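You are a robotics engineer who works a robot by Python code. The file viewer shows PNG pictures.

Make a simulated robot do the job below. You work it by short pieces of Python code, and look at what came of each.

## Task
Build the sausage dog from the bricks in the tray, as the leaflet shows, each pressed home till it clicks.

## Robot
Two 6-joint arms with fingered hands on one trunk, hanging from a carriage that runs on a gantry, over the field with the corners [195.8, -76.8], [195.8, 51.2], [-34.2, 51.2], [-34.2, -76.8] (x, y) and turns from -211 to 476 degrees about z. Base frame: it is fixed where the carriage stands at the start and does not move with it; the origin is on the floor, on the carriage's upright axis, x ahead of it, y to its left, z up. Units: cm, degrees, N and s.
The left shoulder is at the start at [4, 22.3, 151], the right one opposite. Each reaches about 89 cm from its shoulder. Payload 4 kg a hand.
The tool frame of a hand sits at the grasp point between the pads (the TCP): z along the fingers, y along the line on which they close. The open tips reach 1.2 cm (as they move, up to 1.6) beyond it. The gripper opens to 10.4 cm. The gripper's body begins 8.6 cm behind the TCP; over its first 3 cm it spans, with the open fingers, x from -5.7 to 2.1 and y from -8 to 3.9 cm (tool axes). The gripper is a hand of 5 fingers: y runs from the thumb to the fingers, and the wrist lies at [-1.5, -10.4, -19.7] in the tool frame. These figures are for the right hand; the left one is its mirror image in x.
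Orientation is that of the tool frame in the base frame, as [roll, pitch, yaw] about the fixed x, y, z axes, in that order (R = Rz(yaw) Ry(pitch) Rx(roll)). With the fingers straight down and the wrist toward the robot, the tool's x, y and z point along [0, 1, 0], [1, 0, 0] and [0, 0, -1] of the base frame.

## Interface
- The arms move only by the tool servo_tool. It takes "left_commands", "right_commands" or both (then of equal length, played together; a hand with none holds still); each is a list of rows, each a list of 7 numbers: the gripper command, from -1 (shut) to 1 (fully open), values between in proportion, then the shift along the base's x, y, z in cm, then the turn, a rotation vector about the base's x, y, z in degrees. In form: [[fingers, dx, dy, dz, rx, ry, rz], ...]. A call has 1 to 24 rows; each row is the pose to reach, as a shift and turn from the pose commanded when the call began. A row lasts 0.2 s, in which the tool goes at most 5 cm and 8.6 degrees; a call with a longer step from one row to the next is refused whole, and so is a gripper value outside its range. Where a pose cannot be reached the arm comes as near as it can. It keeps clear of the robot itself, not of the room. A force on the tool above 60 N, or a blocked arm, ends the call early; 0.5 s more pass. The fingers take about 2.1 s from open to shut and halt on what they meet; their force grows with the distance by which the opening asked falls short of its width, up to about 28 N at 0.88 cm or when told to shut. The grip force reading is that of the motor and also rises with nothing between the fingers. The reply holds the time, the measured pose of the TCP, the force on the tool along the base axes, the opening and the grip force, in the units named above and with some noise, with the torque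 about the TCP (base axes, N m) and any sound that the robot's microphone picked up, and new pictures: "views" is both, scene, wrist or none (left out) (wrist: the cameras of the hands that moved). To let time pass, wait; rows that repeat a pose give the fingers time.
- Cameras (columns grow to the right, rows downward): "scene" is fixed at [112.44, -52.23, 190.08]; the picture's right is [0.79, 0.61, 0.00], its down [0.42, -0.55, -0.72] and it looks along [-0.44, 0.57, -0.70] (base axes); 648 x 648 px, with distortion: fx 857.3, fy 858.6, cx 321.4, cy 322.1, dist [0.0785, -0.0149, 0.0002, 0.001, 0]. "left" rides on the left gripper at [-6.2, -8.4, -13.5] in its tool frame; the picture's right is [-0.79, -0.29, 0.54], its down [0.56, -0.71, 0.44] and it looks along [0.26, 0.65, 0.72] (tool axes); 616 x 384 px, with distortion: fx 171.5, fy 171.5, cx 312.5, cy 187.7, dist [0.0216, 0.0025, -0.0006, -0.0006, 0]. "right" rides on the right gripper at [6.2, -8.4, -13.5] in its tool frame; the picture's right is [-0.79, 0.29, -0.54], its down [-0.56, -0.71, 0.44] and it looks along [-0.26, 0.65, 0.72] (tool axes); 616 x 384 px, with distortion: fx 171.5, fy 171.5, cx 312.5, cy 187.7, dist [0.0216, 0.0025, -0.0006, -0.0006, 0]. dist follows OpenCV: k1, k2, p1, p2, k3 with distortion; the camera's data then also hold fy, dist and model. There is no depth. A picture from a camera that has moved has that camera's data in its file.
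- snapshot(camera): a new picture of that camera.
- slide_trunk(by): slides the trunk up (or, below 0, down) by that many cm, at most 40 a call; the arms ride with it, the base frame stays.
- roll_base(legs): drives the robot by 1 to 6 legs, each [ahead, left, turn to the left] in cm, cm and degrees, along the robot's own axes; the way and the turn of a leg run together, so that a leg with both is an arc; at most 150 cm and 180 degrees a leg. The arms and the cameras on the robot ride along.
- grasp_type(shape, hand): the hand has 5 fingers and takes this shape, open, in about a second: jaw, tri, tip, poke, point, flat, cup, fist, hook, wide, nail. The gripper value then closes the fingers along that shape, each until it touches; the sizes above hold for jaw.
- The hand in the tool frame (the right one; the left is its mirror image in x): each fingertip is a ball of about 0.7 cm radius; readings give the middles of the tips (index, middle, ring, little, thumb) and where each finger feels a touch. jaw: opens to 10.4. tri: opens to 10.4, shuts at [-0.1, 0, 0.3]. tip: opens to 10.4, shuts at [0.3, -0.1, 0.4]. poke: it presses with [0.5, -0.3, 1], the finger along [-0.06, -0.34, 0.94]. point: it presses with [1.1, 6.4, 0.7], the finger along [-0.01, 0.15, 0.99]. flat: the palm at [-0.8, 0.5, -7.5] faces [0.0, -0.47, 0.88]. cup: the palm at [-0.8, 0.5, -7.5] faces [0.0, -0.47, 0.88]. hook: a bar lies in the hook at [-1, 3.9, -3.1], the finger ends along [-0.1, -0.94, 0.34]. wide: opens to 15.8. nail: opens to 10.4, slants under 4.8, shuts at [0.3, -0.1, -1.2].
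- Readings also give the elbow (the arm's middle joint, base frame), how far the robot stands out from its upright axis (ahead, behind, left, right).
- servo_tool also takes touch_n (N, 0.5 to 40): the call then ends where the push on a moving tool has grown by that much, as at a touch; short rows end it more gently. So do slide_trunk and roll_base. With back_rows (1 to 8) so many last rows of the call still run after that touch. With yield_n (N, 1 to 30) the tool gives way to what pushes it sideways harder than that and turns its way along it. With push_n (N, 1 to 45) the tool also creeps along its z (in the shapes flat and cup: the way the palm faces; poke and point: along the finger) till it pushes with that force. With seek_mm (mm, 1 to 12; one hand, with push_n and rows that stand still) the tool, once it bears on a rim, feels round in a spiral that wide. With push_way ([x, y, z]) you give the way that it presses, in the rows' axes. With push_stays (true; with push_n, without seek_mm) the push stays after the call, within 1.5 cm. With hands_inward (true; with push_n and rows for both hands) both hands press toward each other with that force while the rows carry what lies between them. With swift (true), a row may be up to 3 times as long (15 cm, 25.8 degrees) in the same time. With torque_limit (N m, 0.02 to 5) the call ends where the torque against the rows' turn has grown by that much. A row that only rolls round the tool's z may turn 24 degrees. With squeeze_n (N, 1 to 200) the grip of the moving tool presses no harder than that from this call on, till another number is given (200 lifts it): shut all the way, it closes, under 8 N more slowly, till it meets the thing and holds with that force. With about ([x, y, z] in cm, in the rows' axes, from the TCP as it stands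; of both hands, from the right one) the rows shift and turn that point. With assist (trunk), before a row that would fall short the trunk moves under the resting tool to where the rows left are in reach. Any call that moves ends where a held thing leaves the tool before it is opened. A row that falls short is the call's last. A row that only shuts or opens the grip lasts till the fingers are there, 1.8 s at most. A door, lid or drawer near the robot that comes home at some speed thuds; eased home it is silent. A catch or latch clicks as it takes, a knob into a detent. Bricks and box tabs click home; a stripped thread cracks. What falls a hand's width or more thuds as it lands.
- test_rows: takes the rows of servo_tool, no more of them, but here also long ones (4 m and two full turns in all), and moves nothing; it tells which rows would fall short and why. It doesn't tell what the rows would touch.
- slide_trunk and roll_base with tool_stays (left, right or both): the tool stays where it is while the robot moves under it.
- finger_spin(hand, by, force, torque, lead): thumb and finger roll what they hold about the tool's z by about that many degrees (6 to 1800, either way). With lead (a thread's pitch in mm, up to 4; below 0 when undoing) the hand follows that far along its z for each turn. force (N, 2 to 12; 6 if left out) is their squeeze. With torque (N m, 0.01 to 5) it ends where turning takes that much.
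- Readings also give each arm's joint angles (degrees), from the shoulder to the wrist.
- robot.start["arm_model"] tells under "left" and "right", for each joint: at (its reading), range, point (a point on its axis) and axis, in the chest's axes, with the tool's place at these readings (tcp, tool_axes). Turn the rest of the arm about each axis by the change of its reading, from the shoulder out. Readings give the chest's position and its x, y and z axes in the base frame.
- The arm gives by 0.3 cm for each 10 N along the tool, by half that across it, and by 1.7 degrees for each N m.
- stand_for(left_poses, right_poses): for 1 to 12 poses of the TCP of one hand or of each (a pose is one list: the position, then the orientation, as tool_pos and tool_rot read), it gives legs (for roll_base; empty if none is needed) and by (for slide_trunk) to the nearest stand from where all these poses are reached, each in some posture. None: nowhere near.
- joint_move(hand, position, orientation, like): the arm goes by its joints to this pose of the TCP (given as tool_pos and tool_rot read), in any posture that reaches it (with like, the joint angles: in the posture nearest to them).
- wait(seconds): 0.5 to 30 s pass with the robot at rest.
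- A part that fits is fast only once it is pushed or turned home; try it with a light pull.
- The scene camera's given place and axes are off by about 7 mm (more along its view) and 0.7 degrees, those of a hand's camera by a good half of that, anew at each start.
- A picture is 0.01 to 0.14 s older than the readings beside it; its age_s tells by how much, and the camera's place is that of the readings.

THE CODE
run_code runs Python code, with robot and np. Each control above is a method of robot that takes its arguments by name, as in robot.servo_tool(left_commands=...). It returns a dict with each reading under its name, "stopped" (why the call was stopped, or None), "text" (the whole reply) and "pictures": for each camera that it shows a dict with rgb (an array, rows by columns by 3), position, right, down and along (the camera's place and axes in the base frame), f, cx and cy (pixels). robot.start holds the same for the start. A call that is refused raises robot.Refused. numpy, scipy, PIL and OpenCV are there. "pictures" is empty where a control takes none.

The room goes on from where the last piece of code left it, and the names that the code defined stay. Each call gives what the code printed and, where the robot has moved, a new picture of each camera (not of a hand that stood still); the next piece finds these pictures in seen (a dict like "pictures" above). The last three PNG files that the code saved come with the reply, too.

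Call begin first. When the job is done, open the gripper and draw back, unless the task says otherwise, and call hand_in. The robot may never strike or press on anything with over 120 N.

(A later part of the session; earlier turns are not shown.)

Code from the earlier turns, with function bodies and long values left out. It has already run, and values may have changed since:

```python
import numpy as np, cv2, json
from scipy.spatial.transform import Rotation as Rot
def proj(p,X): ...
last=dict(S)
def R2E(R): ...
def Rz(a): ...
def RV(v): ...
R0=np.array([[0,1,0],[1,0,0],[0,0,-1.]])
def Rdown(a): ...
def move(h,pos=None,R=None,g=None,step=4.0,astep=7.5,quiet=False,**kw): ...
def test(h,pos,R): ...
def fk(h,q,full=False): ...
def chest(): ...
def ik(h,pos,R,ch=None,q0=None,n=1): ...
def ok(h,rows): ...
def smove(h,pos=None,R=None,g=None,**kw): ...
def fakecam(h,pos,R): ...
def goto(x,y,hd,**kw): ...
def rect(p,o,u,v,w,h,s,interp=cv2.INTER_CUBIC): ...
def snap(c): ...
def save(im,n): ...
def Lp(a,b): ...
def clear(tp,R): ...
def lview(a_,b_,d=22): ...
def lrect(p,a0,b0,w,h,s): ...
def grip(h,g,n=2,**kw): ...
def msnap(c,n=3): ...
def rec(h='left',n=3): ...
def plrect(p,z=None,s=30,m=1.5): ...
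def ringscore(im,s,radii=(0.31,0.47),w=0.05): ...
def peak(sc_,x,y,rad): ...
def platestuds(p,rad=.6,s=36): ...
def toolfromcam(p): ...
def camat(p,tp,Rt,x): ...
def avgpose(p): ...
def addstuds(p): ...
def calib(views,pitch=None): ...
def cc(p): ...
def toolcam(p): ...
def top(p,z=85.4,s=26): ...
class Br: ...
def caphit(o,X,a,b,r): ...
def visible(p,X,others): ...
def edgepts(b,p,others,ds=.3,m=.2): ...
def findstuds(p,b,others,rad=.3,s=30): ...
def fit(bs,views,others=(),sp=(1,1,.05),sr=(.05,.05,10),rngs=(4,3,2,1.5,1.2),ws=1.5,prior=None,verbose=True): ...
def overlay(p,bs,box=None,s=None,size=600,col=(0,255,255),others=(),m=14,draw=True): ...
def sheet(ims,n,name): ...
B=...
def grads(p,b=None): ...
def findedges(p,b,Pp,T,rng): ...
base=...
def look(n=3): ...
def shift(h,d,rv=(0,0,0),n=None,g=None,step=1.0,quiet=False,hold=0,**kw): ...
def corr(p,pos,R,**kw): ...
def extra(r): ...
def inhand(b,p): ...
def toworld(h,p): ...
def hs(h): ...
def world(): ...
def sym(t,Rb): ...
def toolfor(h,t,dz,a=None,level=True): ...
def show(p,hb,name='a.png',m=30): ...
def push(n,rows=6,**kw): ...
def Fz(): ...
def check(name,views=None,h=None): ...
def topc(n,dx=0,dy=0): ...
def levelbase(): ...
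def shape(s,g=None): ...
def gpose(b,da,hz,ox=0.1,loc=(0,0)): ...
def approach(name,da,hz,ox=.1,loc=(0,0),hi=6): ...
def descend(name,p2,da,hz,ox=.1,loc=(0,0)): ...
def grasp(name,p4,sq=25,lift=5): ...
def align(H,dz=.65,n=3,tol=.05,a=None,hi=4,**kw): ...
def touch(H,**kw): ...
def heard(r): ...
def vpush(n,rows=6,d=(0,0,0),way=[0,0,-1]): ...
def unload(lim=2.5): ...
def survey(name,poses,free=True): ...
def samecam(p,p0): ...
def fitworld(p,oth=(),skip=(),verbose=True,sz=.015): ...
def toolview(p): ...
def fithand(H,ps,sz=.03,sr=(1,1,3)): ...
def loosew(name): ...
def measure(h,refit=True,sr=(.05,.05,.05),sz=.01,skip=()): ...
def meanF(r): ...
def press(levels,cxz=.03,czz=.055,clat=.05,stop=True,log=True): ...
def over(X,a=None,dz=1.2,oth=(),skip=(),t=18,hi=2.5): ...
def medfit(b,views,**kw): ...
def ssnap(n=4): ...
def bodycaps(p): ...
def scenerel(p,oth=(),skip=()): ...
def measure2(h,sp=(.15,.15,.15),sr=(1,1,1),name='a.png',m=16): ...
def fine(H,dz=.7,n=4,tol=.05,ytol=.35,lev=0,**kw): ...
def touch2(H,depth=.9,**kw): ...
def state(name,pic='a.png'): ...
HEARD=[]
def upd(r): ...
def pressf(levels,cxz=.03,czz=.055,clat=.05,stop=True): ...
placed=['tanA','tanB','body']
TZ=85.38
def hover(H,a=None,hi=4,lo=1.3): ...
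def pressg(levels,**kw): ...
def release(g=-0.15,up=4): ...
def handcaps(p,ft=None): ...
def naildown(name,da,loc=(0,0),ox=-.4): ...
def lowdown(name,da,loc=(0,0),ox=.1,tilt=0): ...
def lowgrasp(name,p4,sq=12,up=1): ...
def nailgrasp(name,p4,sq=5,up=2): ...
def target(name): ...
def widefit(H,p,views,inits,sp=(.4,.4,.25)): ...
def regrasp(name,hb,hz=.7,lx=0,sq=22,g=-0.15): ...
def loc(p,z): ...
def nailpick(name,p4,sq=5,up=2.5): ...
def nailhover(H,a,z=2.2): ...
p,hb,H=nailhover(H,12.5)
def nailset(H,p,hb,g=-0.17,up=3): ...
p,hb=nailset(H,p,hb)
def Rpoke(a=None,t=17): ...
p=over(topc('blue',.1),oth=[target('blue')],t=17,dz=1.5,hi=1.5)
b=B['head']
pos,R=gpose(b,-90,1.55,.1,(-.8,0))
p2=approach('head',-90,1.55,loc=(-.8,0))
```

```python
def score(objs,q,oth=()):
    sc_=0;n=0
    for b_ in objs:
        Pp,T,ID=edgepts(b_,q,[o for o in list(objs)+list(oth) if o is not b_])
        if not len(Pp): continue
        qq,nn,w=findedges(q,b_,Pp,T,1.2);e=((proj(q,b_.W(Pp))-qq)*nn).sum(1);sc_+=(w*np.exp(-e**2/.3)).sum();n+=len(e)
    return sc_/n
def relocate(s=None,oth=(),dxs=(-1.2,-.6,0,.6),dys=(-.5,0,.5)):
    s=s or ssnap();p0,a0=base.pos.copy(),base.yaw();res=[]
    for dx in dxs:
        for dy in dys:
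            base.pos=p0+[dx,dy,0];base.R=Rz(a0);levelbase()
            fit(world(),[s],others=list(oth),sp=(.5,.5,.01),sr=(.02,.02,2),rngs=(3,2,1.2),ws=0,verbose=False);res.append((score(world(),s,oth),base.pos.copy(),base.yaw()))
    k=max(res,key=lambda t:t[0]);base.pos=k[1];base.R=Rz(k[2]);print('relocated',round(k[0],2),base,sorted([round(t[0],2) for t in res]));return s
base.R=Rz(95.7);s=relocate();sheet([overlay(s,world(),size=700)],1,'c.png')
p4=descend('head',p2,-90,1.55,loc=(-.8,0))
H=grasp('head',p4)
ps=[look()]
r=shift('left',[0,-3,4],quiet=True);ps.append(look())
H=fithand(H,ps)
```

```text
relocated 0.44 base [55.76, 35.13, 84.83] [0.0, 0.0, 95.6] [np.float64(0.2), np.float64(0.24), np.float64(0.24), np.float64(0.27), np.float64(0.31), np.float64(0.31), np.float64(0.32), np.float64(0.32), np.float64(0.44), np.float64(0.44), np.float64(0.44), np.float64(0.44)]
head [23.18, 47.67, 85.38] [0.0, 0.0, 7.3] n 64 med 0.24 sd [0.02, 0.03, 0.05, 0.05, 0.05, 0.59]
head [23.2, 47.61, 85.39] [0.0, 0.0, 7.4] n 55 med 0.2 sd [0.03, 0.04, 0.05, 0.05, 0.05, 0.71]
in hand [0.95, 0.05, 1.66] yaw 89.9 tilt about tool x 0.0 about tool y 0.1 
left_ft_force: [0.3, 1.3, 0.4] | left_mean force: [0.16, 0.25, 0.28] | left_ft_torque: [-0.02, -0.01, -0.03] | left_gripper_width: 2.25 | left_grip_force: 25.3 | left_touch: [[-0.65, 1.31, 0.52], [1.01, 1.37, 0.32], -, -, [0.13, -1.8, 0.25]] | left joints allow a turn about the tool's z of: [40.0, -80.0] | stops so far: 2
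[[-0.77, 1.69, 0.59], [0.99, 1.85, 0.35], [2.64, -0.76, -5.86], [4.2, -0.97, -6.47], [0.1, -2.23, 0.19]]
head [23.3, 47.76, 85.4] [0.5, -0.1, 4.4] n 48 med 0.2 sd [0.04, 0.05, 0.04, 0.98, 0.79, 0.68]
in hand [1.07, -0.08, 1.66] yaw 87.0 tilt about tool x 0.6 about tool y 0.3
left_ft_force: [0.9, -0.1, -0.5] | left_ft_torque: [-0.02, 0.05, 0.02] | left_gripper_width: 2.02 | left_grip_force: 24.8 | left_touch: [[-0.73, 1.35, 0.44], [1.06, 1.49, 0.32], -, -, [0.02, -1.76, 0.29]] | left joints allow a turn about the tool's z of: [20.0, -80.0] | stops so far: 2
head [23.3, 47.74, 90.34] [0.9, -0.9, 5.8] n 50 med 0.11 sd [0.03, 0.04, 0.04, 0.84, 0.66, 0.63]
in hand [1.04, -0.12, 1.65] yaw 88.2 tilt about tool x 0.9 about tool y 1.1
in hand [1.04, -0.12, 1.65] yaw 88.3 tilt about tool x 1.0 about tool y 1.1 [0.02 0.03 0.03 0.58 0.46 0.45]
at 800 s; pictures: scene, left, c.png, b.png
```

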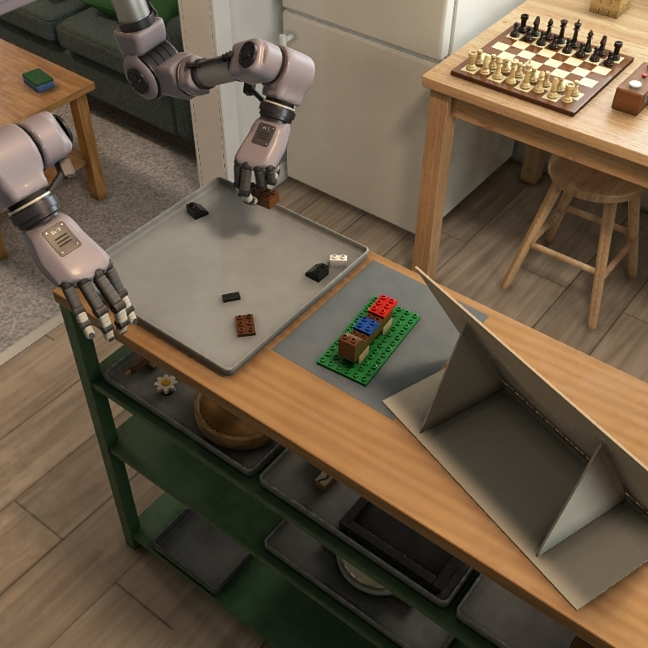

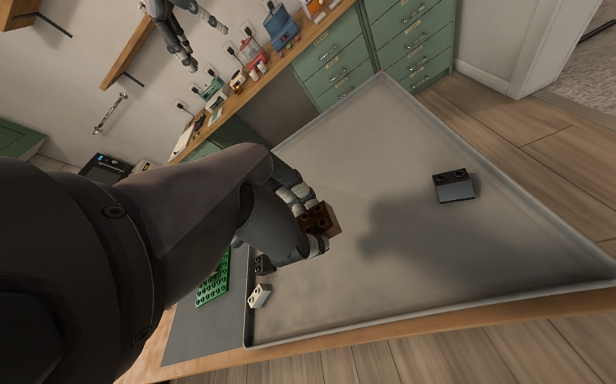

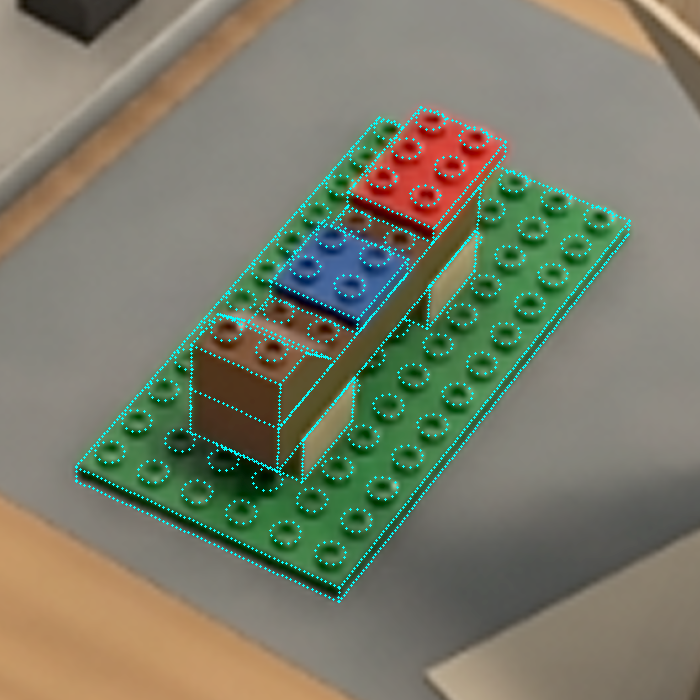

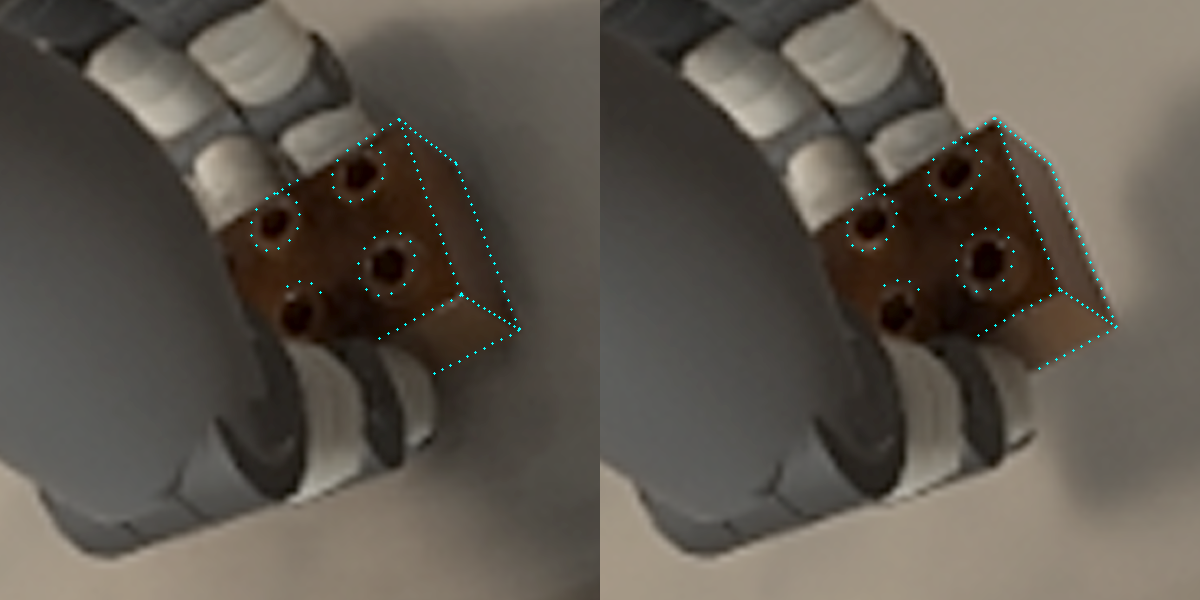

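```python
r=smove('left',[30,52,99],Rdown(5),quiet=True)
r=goto(-3,2,0)
p,hb,h2=hover(H);H=h2
p,hb,h2=fine(H,ytol=.5,sr=(.7,.7,.7),lev=.6)
p,hb,h2=touch2(H,sr=(1,1,.7))
```

```text
[-2.47, 2.4, 0.7] [59.7, 9.4, 33.0, 33.4]
base [55.81, 35.14, 84.85] [0.0, 0.0, 95.1] n 580 med 0.32 sd [0.01, 0.01, 0.01, 0.05, 0.05, 0.07]
in hand [1.03, -0.09, 1.63] yaw 87.6 tilt about tool x 1.0 about tool y 0.6 | off [-0.18 -0.04  1.22] rot [ 1.  -0.5 -1.2] sd [0.03 0.02 0.03 0.56 0.7  0.48] F [0.5, 0.3, 0.1] plate [55.74 35.19 84.85] 95.3
in hand [0.99, -0.1, 1.63] yaw 88.1 tilt about tool x 1.0 about tool y 0.7 | off [-0.21 -0.04  1.23] rot [ 1.  -0.5 -0.6] sd [0.02 0.02 0.03 0.49 0.56 0.42] F [0.0, 0.0, -0.5] plate [55.74 35.2  84.84] 95.2
in hand [1.06, -0.06, 1.71] yaw 87.2 tilt about tool x 1.1 about tool y 0.5 | off [0.19 0.03 0.7 ] rot [ 0.3 -0.2 -0.9] sd [0.03 0.02 0.03 0.49 0.56 0.43] F [0.5, -0.1, 0.5] plate [55.8  35.21 84.86] 95.1
in hand [1.0, -0.11, 1.6] yaw 87.8 tilt about tool x 1.1 about tool y 0.8 | off [-0.1   0.03  0.73] rot [ 0.3 -0.5  0.9] sd [0.02 0.02 0.03 0.48 0.56 0.42] F [0.5, -0.3, 0.2] plate [55.76 35.24 84.84] 95.2
in hand [1.02, -0.09, 1.61] yaw 87.8 tilt about tool x 1.2 about tool y 0.9 | off [-0.   -0.08  0.73] rot [ 0.4 -0.7 -0.1] sd [0.02 0.02 0.03 0.52 0.58 0.43] F [-0.7, -0.7, 0.3] plate [55.74 35.21 84.84] 95.2
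in hand [1.01, -0.09, 1.64] yaw 87.9 tilt about tool x 1.1 about tool y 0.8 | off [-0.07  0.02  0.72] rot [ 0.4 -0.6  0. ] sd [0.02 0.02 0.03 0.48 0.56 0.42] F [0.3, 0.0, -0.8] plate [55.73 35.23 84.86] 95.1
[] [[-0.64, 1.36, 0.57], [1.0, 1.38, 0.42], None, None, [-0.01, -1.73, 0.34]]
in hand [1.02, -0.09, 1.64] yaw 87.6 tilt about tool x 1.1 about tool y 0.7 | off [0.07 0.06 0.41] rot [ 0.4 -0.5 -0.2] sd [0.03 0.02 0.03 0.55 0.71 0.42] F [-1.1, -0.2, 0.8] plate [55.79 35.2  84.84] 95.1
at 818 s; pictures: scene, right, left, a.png
```

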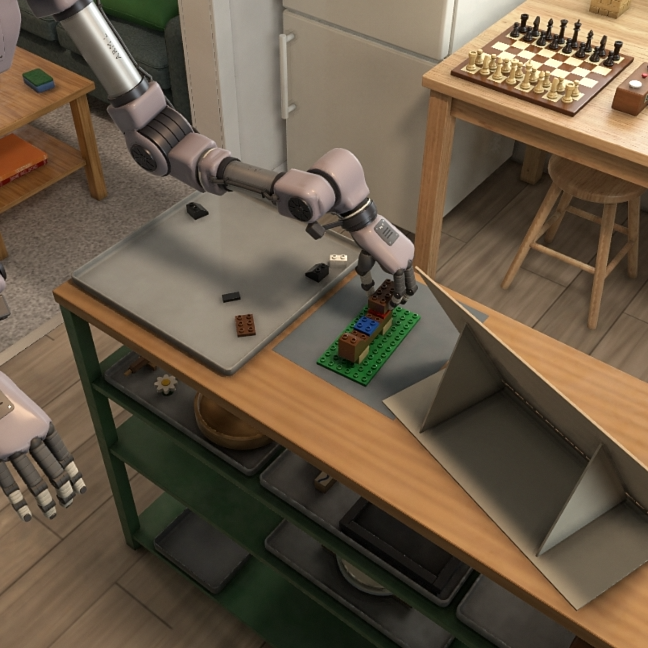

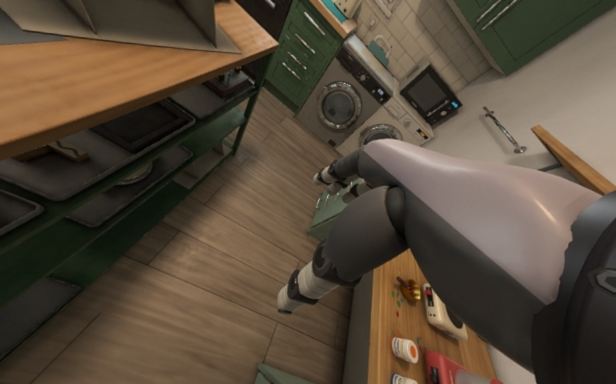

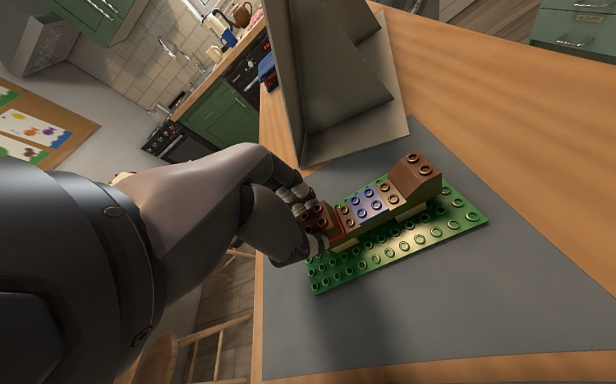

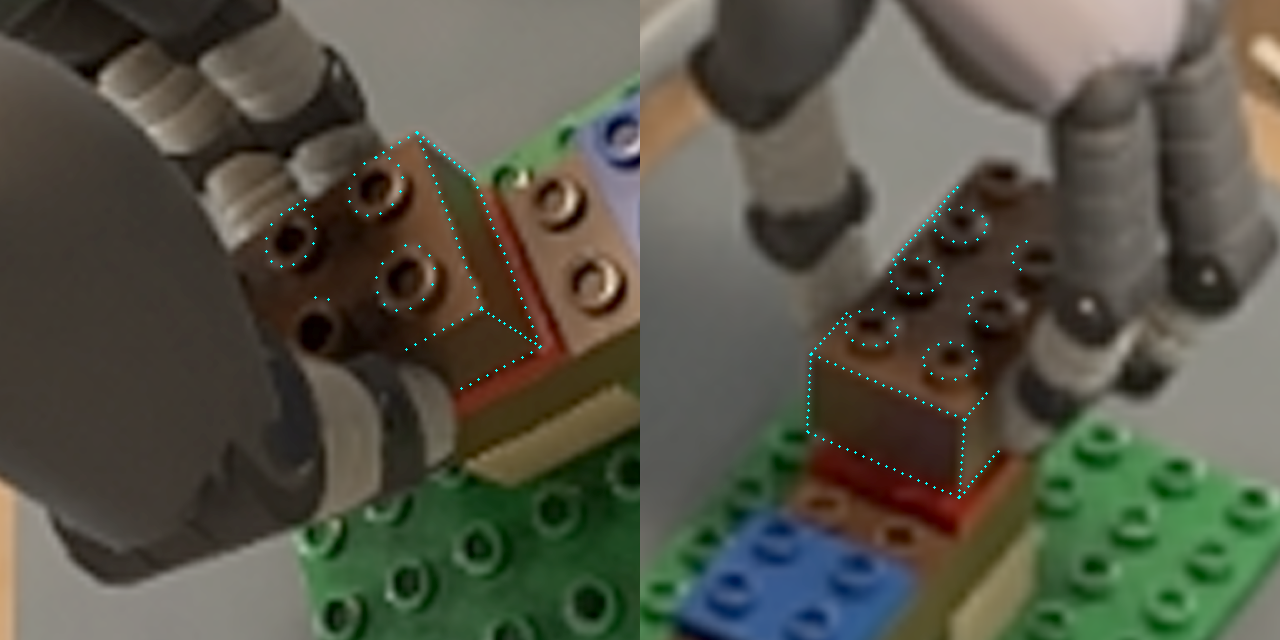

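```python
def settle(H,p,n=5,zok=.33,**kw):
    hb=None
    for i in range(n):
        e=p['e']
        if e[2]<zok and np.hypot(*e[:2])<.12: break
        d=-base.R@(e*[1,1,0])*.8;rv=[0,0,-p['er'][2]*.7 if abs(p['er'][2])>.7 else 0]
        r=shift('left',[0,0,.25],quiet=True)
        r=shift('left',d+[0,0,-.7],rv,n=1,quiet=True) if False else shift('left',d,rv,quiet=True)
        r=shift('left',[0,0,-.7],n=10,touch_n=3,quiet=True)
        p,hb,h2=measure2(H,**kw)
    return p
p=settle(H,p,sr=(1,1,.7))
```

```text
in hand [1.04, -0.07, 1.65] yaw 87.7 tilt about tool x 1.1 about tool y 1.0 | off [ 0.03 -0.06  0.32] rot [ 0.4 -0.8 -0.2] sd [0.03 0.02 0.03 0.59 0.7  0.41] F [0.0, -0.5, 0.6] plate [55.67 35.3  84.85] 95.3
at 821 s; pictures: scene, a.png
```

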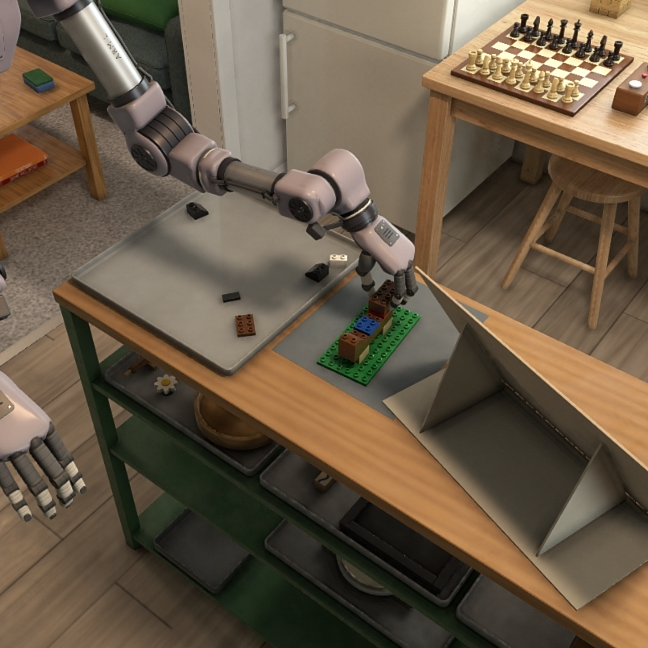

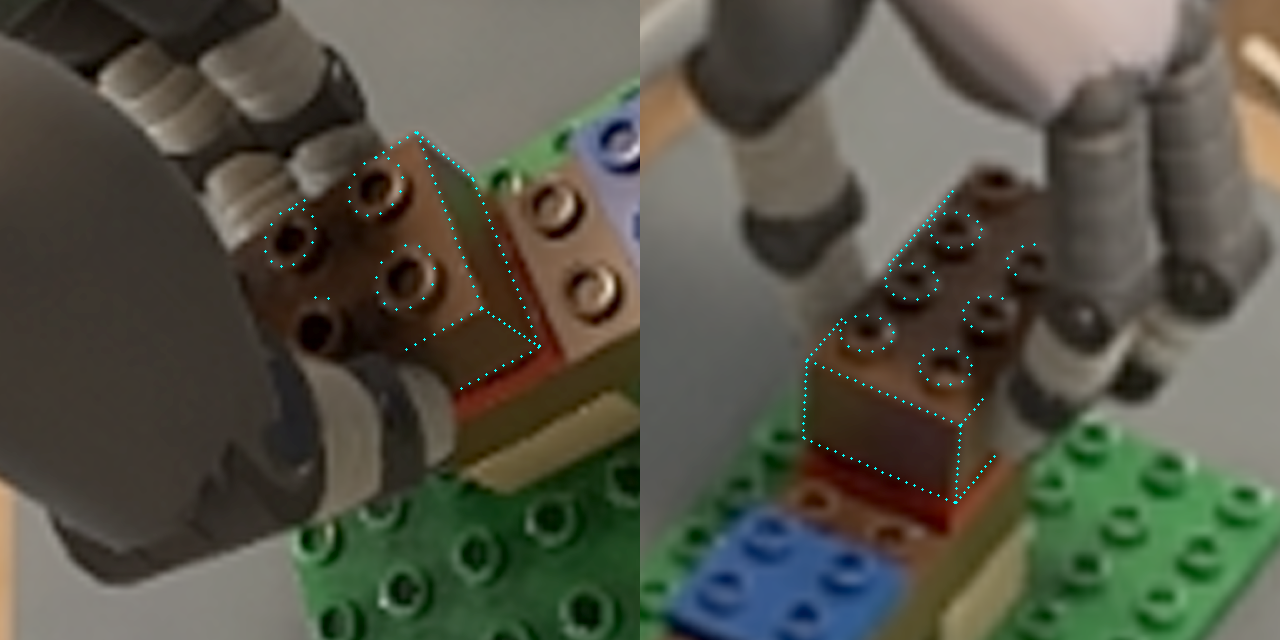

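```python
c=pressg([5,10,14,18,21,24],cxz=.025);print(c,last['left_touch'])
p,hb,h2=measure2(H,sr=(2,2,.5),sp=(.2,.2,.3))
```

```text
5 pos [55.48, 39.0, 91.86] F [ 1.3 -0.4  2.9] T [0.01, 0.02, 0.0] w 1.93 []
10 pos [55.57, 38.92, 91.97] F [1.2 0.8 7.5] T [0.02, -0.03, 0.04] w 1.93 []
14 pos [55.61, 39.05, 91.83] F [-1.6 -0.1 13.6] T [0.04, 0.09, 0.03] w 1.97 []
18 pos [55.66, 38.93, 91.69] F [ 1.5  0.  13.5] T [0.07, 0.03, 0.0] w 1.98 []
>>> 829.2 heard: click
21 pos [55.55, 38.91, 91.55] F [ 1.9  2.2 16.6] T [-0.03, 0.0, 0.02] w 1.98 ['heard: click']
True [[-0.7, 1.38, 0.52], [0.97, 1.44, 0.34], None, None, [0.0, -1.78, 0.28]]
in hand [1.05, -0.06, 1.51] yaw 87.5 tilt about tool x 1.4 about tool y 1.0 | off [ 0.01 -0.06  0.02] rot [-0.1 -0.8 -0.4] sd [0.03 0.03 0.04 0.77 0.87 0.38] F [1.9, 1.8, 16.8] plate [55.74 35.24 84.85] 95.2
at 830 s; pictures: scene, left, a.png
```

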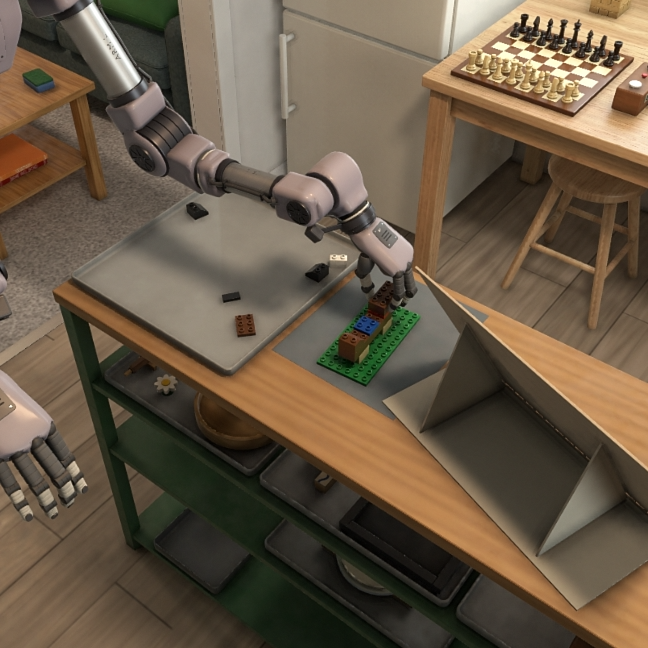

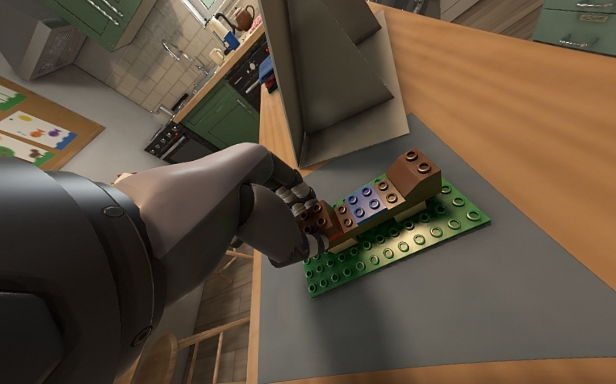

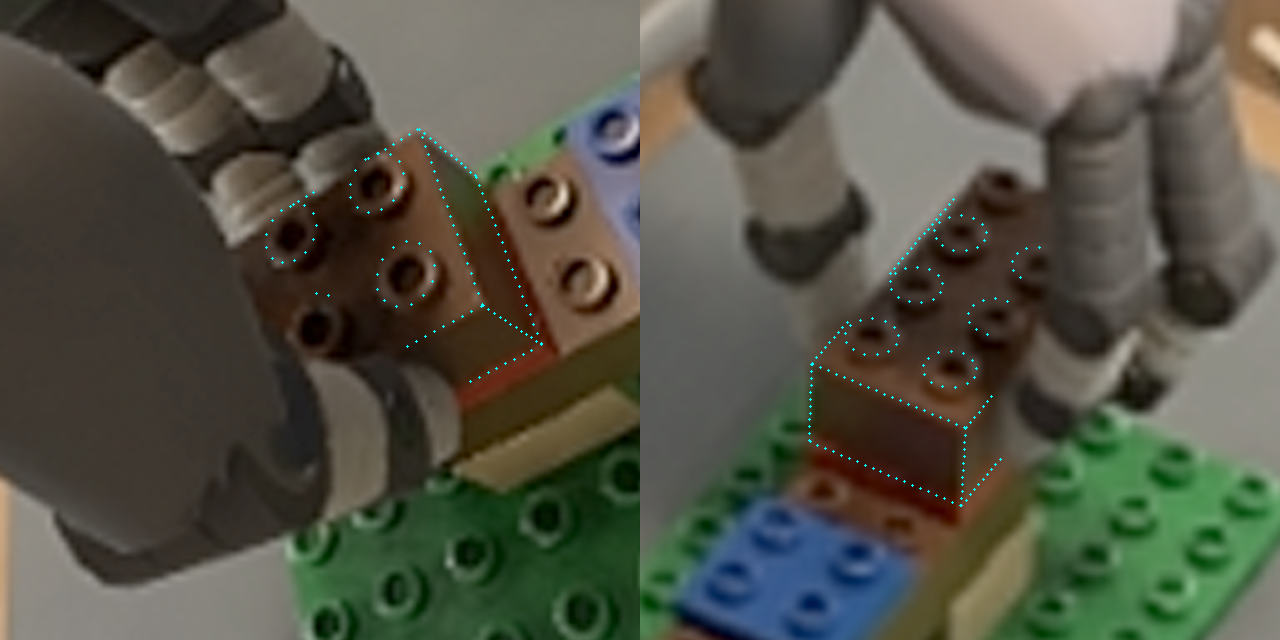

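```python
release(up=5);placed.append('head')
state('head',pic='c.png')
r=smove('left',[42,38,99],Rdown(-5),quiet=True)
r=goto(-33,12,0)
shape('tip',-0.22);print(last['left_gripper_width'],last['left_fingertips'])
def gpose(b,da,hz,ox=0.1,loc=(0,0),oy=0):
    R=Rdown(b.yaw()+da);return np.r_[b.W([loc[0],loc[1],0])[0][:2],TZ+hz]-R[:,0]*ox-R[:,1]*oy,R
p2=approach('ear2',-90+9.5,1.85,ox=-.37,loc=(-.7,0))
b=B['ear2'];sheet([overlay(p2,b,m=30),overlay(ssnap(),b,m=30)],2,'b.png')
```

```text
head off [-0.05 -0.04 -0.02] rot [-0.1  0.6  0. ] sd [0.02 0.03 0.02 0.56 0.72 0.35] plate [55.78 35.35 84.85] 95.4
[-32.64, 11.83, 0.4] [59.7, 9.4, 43.6, 33.3]
3.9 [[-0.8, 2.5, 0.36], [0.98, -0.36, -4.71], [2.57, -0.63, -5.46], [4.19, -0.99, -6.1], [-0.01, -2.8, 0.27]]
ear2 [8.11, 42.76, 85.39] [-0.0, -0.0, 73.4] n 76 med 0.22 sd [0.03, 0.02, 0.05, 0.05, 0.05, 0.84]
ear2 [8.17, 42.78, 85.4] [-0.0, -0.0, 74.6] n 56 med 0.13 sd [0.04, 0.02, 0.05, 0.05, 0.05, 0.88]
at 849 s; pictures: scene, right, left, c.png, a.png, b.png
```

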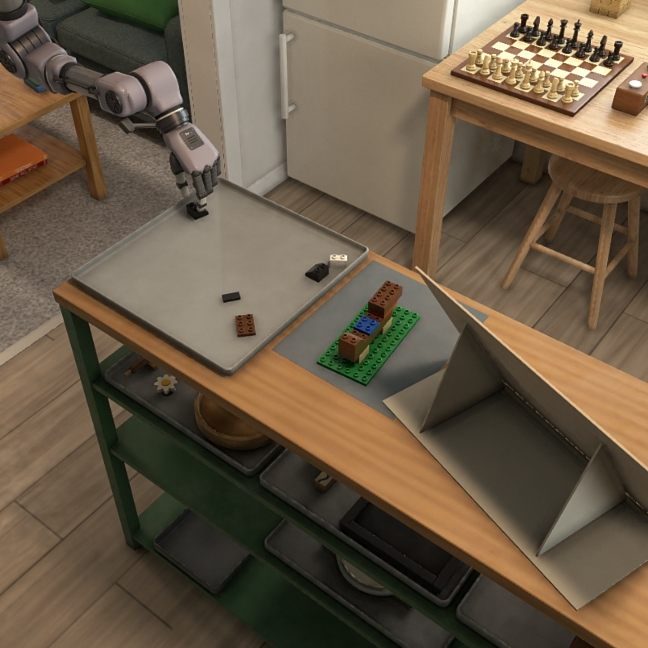

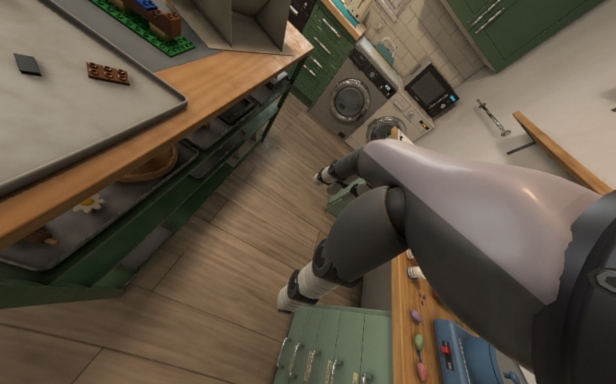

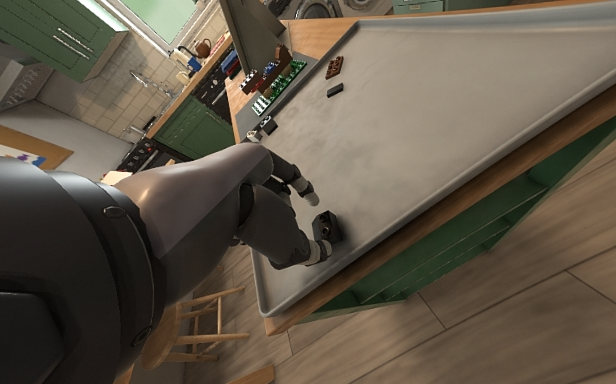

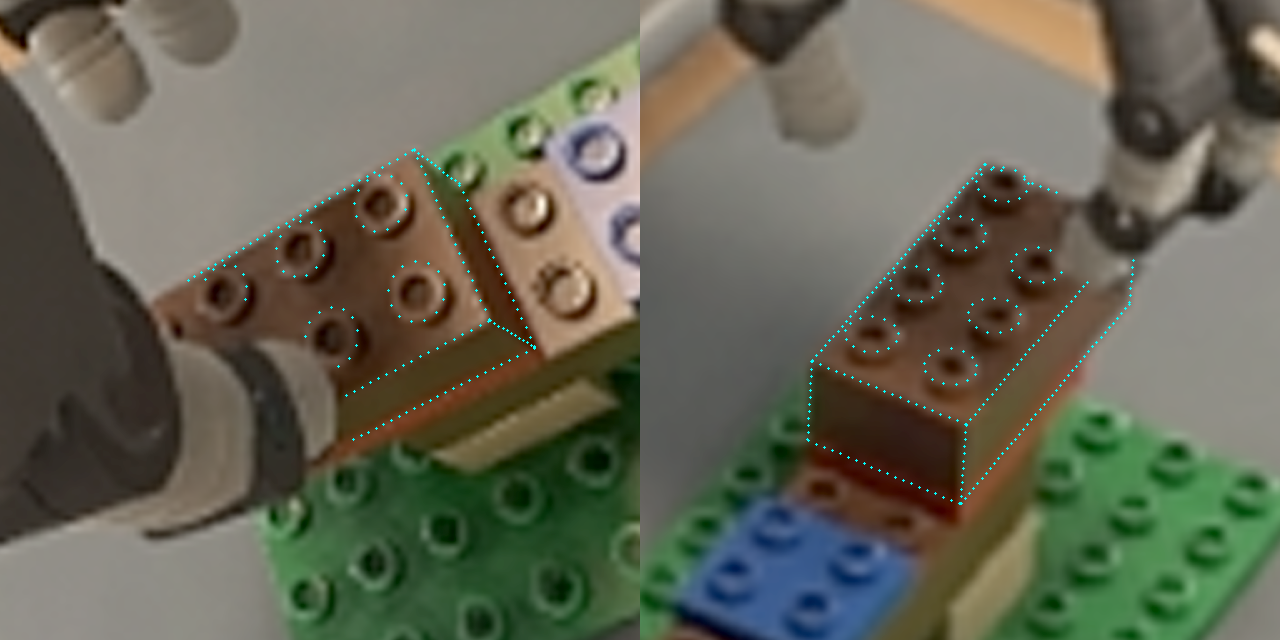

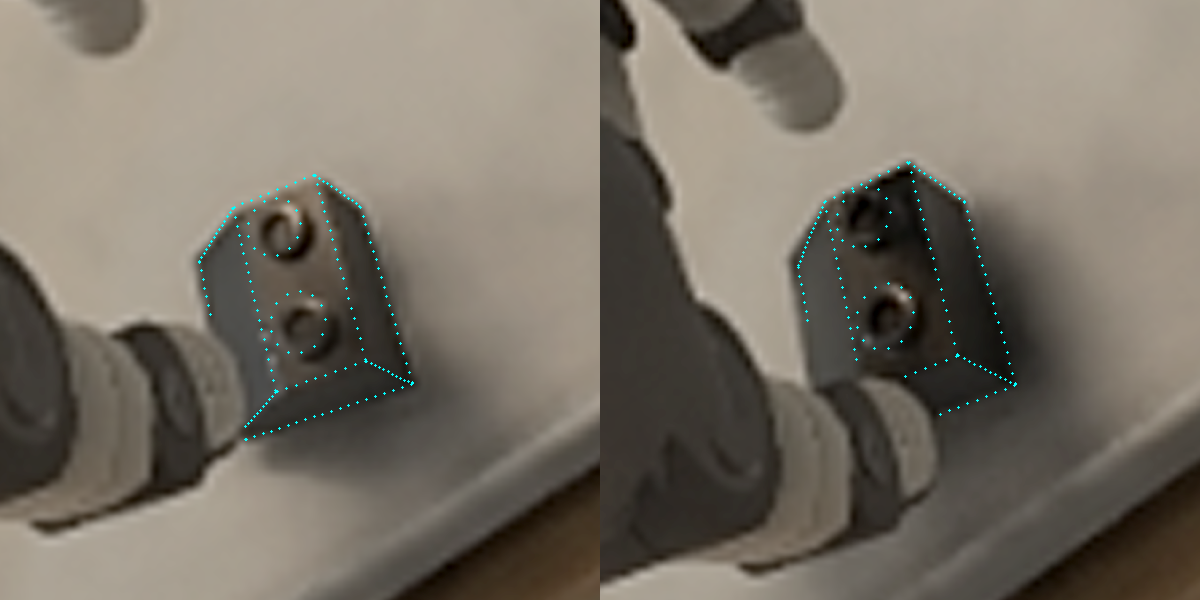

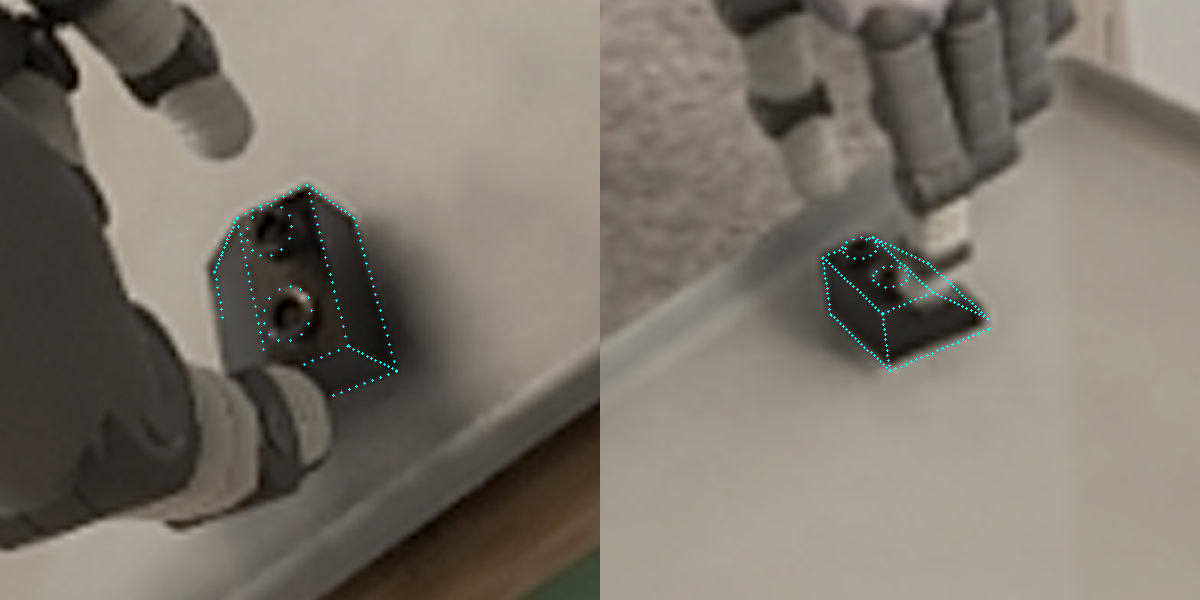

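```python
_b=Br.build
def build(s):
    _b(s)
    if s.kind=='slope':
        n=5;s.V[[2,n+2],2]=.6;c=s.V.mean(0);N=[]
        for f in s.F:
            nn=np.cross(s.V[f[1]]-s.V[f[0]],s.V[f[2]]-s.V[f[1]]);nn/=np.linalg.norm(nn);nn*=np.sign(nn@(s.V[f[0]]-c));N.append(np.r_[nn,nn@s.V[f[0]]])
        s.N=np.array(N)
Br.build=build
for b in B.values(): b.build()
def descend(name,p2,da,hz,ox=.1,loc=(0,0),oy=0):
    b=B[name]
    pos,R=gpose(b,da,b.h+1.7,ox,loc,oy);r=corr(p2,pos,R,quiet=True)
    p3=look();fit(b,[p3],sp=(.3,.3,.05),rngs=(2,1.2))
    pos,R=gpose(b,da,hz,ox,loc,oy);r=corr(p3,pos,R,step=.3,touch_n=2.5,quiet=True);print(r['stopped'],r.get('left_touch'))
    p4=look();b.pos[2]=TZ;fit(b,[p4],sp=(.3,.3,.05),rngs=(2,1.2));print(hs(inhand(b,p4)));return p4
p4=descend('ear2',p2,-90+9.5,1.85,ox=-.37,loc=(-.65,0),oy=-.12)
if abs(inhand(B['ear2'],p4).pos[2]-1.87)<.2:
    H=grasp('ear2',p4,sq=16)
    ps=[look()];upd(robot.wait(seconds=5));ps.append(look())
    for p in ps: h=fithand(H,[p],sr=(3,3,4))
```

```text
ear2 [8.1, 42.73, 85.4] [-0.0, -0.0, 74.5] n 58 med 0.14 sd [0.04, 0.02, 0.05, 0.05, 0.05, 0.76]
None None
ear2 [8.17, 42.77, 85.39] [0.0, -0.0, 75.0] n 57 med 0.17 sd [0.04, 0.02, 0.05, 0.05, 0.05, 0.8]
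in hand [0.26, 0.02, 1.76] yaw 81.0 tilt about tool x -0.2 about tool y 0.1
left_ft_force: [0.1, -0.3, 0.2] | left_mean force: [0.19, 0.3, 0.03] | left_ft_torque: [-0.01, -0.01, 0.0] | left_gripper_width: 2.67 | left_grip_force: 16.3 | left_touch: [[-0.69, 1.61, 0.36], -, -, -, [0.06, -1.51, 0.27]] | left joints allow a turn about the tool's z of: [110.0, -140.0] | stops so far: 2
[[-0.71, 1.9, 0.37], [1.03, -0.42, -5.44], [2.63, -0.67, -6.18], [4.23, -0.94, -6.68], [0.19, -2.07, 0.18]]
ear2 [8.44, 42.88, 85.4] [-0.2, -0.5, 70.5] n 46 med 0.13 sd [0.05, 0.03, 0.04, 0.86, 1.11, 0.91]
in hand [0.4, 0.29, 1.75] yaw 76.5 tilt about tool x -0.5 about tool y 0.6
left_ft_force: [0.0, 0.2, 0.1] | left_ft_torque: [0.0, 0.01, 0.02] | left_gripper_width: 2.65 | left_grip_force: 15.9 | left_touch: [[-0.5, 1.51, 0.31], -, -, -, [0.02, -1.62, 0.25]] | left joints allow a turn about the tool's z of: [100.0, -70.0] | stops so far: 2
ear2 [8.32, 42.86, 90.6] [0.2, -0.7, 72.6] n 45 med 0.09 sd [0.04, 0.03, 0.04, 0.75, 1.02, 0.83]
in hand [0.34, 0.26, 1.74] yaw 78.6 tilt about tool x -0.1 about tool y 0.8
in hand [0.35, 0.25, 1.74] yaw 78.7 tilt about tool x 0.3 about tool y 1.0 [0.03 0.04 0.03 1.29 0.8  0.76]
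in hand [0.28, 0.21, 1.74] yaw 79.7 tilt about tool x -1.3 about tool y 0.1 [0.03 0.04 0.03 1.66 0.85 1.04]
at 862 s; pictures: scene, left, b.png
```

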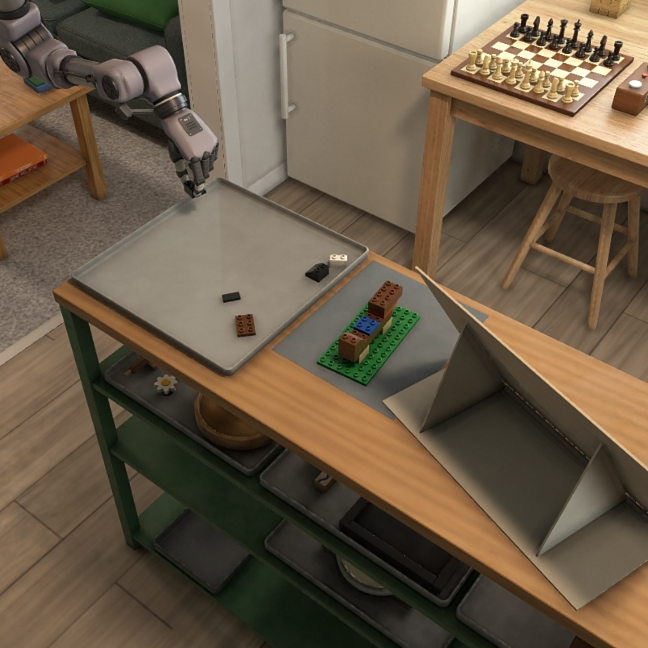

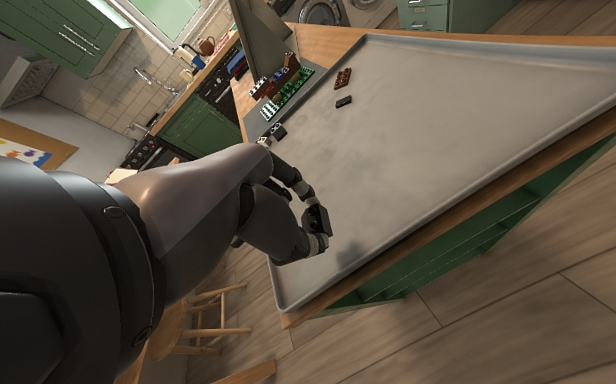

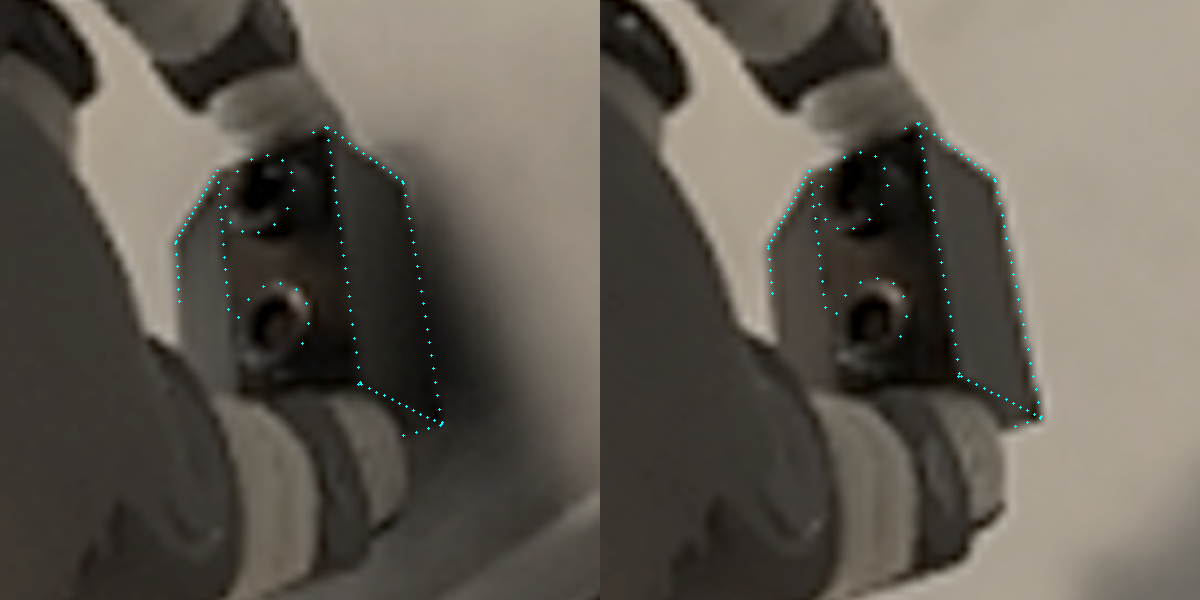

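```python
H=h
r=smove('left',[14,44,101],Rdown(-10),quiet=True)
r=goto(-2,15,0)
pos,R=toolfor(H,target('ear2'),4,a=-74);print(pos,R2E(R),ik('left',pos,R,q0=last['left_joint angles']))
r=smove('left',[50,42,100],R)
p,hb,h2=hover(H,a=-74)
```

```text
[-2.18, 14.57, 0.3] [59.7, 9.4, 39.3, 33.3]
[56.74603113 38.82043655 97.63026183] [180.           0.          15.69988888] (array([ 35.6,   8. ,   0. ,  69.7,  42.8, -95. , -70.8]), 0.0)
left pos [50.03, 42.02, 100.02] rot [-179.8, 0.1, 15.7] F [0.3, -0.1, -0.1] w 2.56 gf 15.7 q [23.6, 15.9, 0.0, 91.8, 52.1, -101.2, -62.2]
base [55.73, 35.29, 84.85] [0.0, -0.0, 95.6] n 687 med 0.26 sd [0.01, 0.01, 0.01, 0.05, 0.05, 0.06]
in hand [0.31, 0.18, 1.71] yaw 79.4 tilt about tool x -1.1 about tool y 0.5 | off [-0.02 -0.02  1.29] rot [-0.8  1.2 -0.5] sd [0.02 0.03 0.03 0.85 0.59 0.64] F [0.9, 0.3, -0.6] plate [55.64 35.22 84.85] 95.6
at 872 s; pictures: scene, right, left, a.png
```

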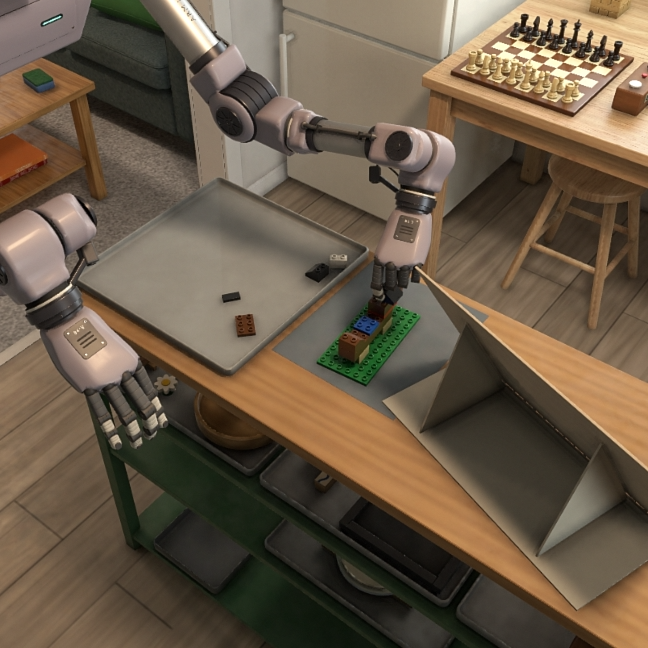

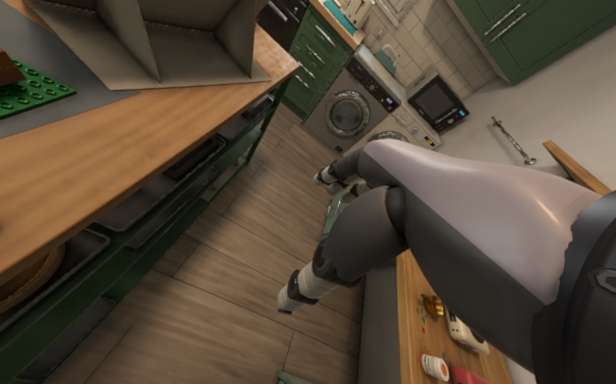

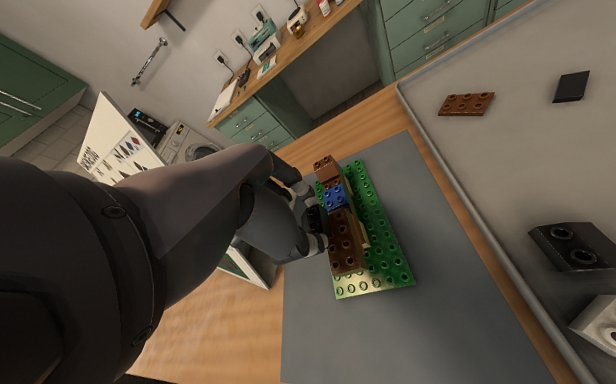

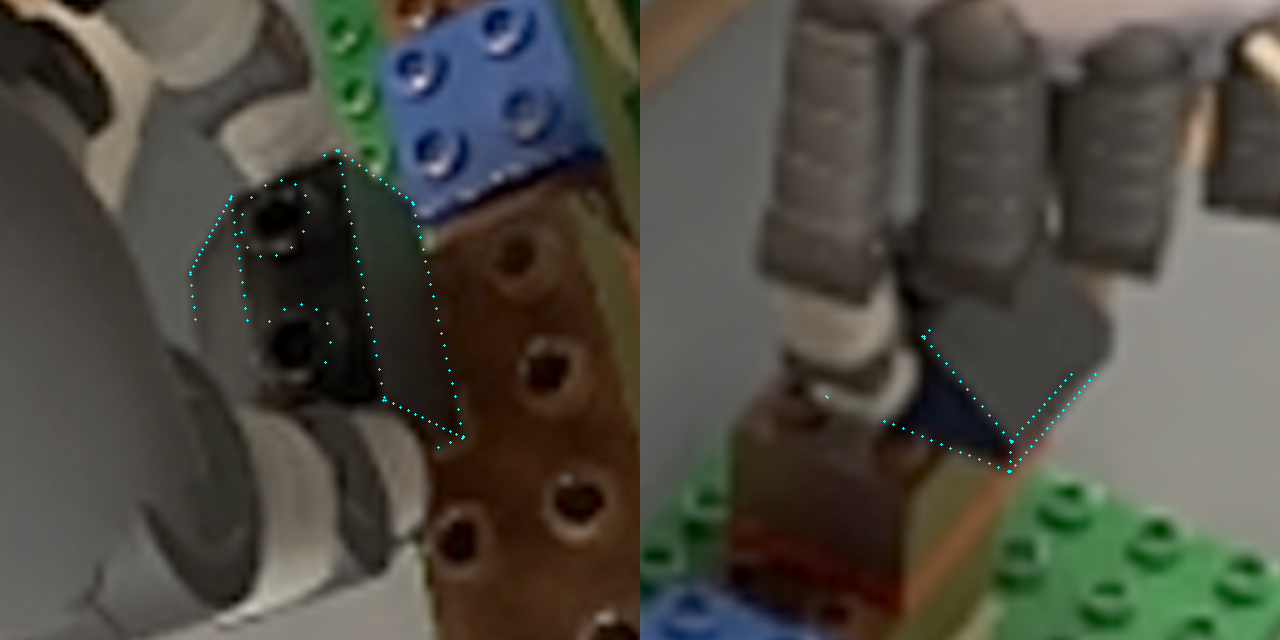

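```python
H=h2
p,hb,h2=fine(H,ytol=.8,sr=(1,1,.7))
p,hb,h2=touch2(H,sr=(2,2,1))
```

```text
in hand [0.29, 0.16, 1.69] yaw 79.5 tilt about tool x -1.1 about tool y 0.6 | off [-0.01  0.    1.3 ] rot [-0.9  1.1 -0.4] sd [0.02 0.03 0.03 0.84 0.58 0.53] F [0.5, 0.1, -0.1] plate [55.64 35.22 84.85] 95.7
in hand [0.29, 0.19, 1.71] yaw 79.5 tilt about tool x -1.0 about tool y 0.5 | off [-0.01 -0.01  0.68] rot [-0.7  1.  -0.4] sd [0.02 0.03 0.03 0.86 0.62 0.57] F [-0.2, -0.2, -0.2] plate [55.6  35.26 84.86] 95.6
[] [[-0.67, 1.47, 0.43], None, None, None, [-0.08, -1.63, 0.25]]
in hand [0.29, 0.18, 1.7] yaw 79.6 tilt about tool x -0.5 about tool y -0.0 | off [-0.02 -0.04  0.29] rot [-0.1  0.6 -0.4] sd [0.03 0.03 0.03 1.36 0.74 0.73] F [-0.4, 0.2, 2.1] plate [55.57 35.31 84.86] 95.7
at 876 s; pictures: scene, left, a.png
```

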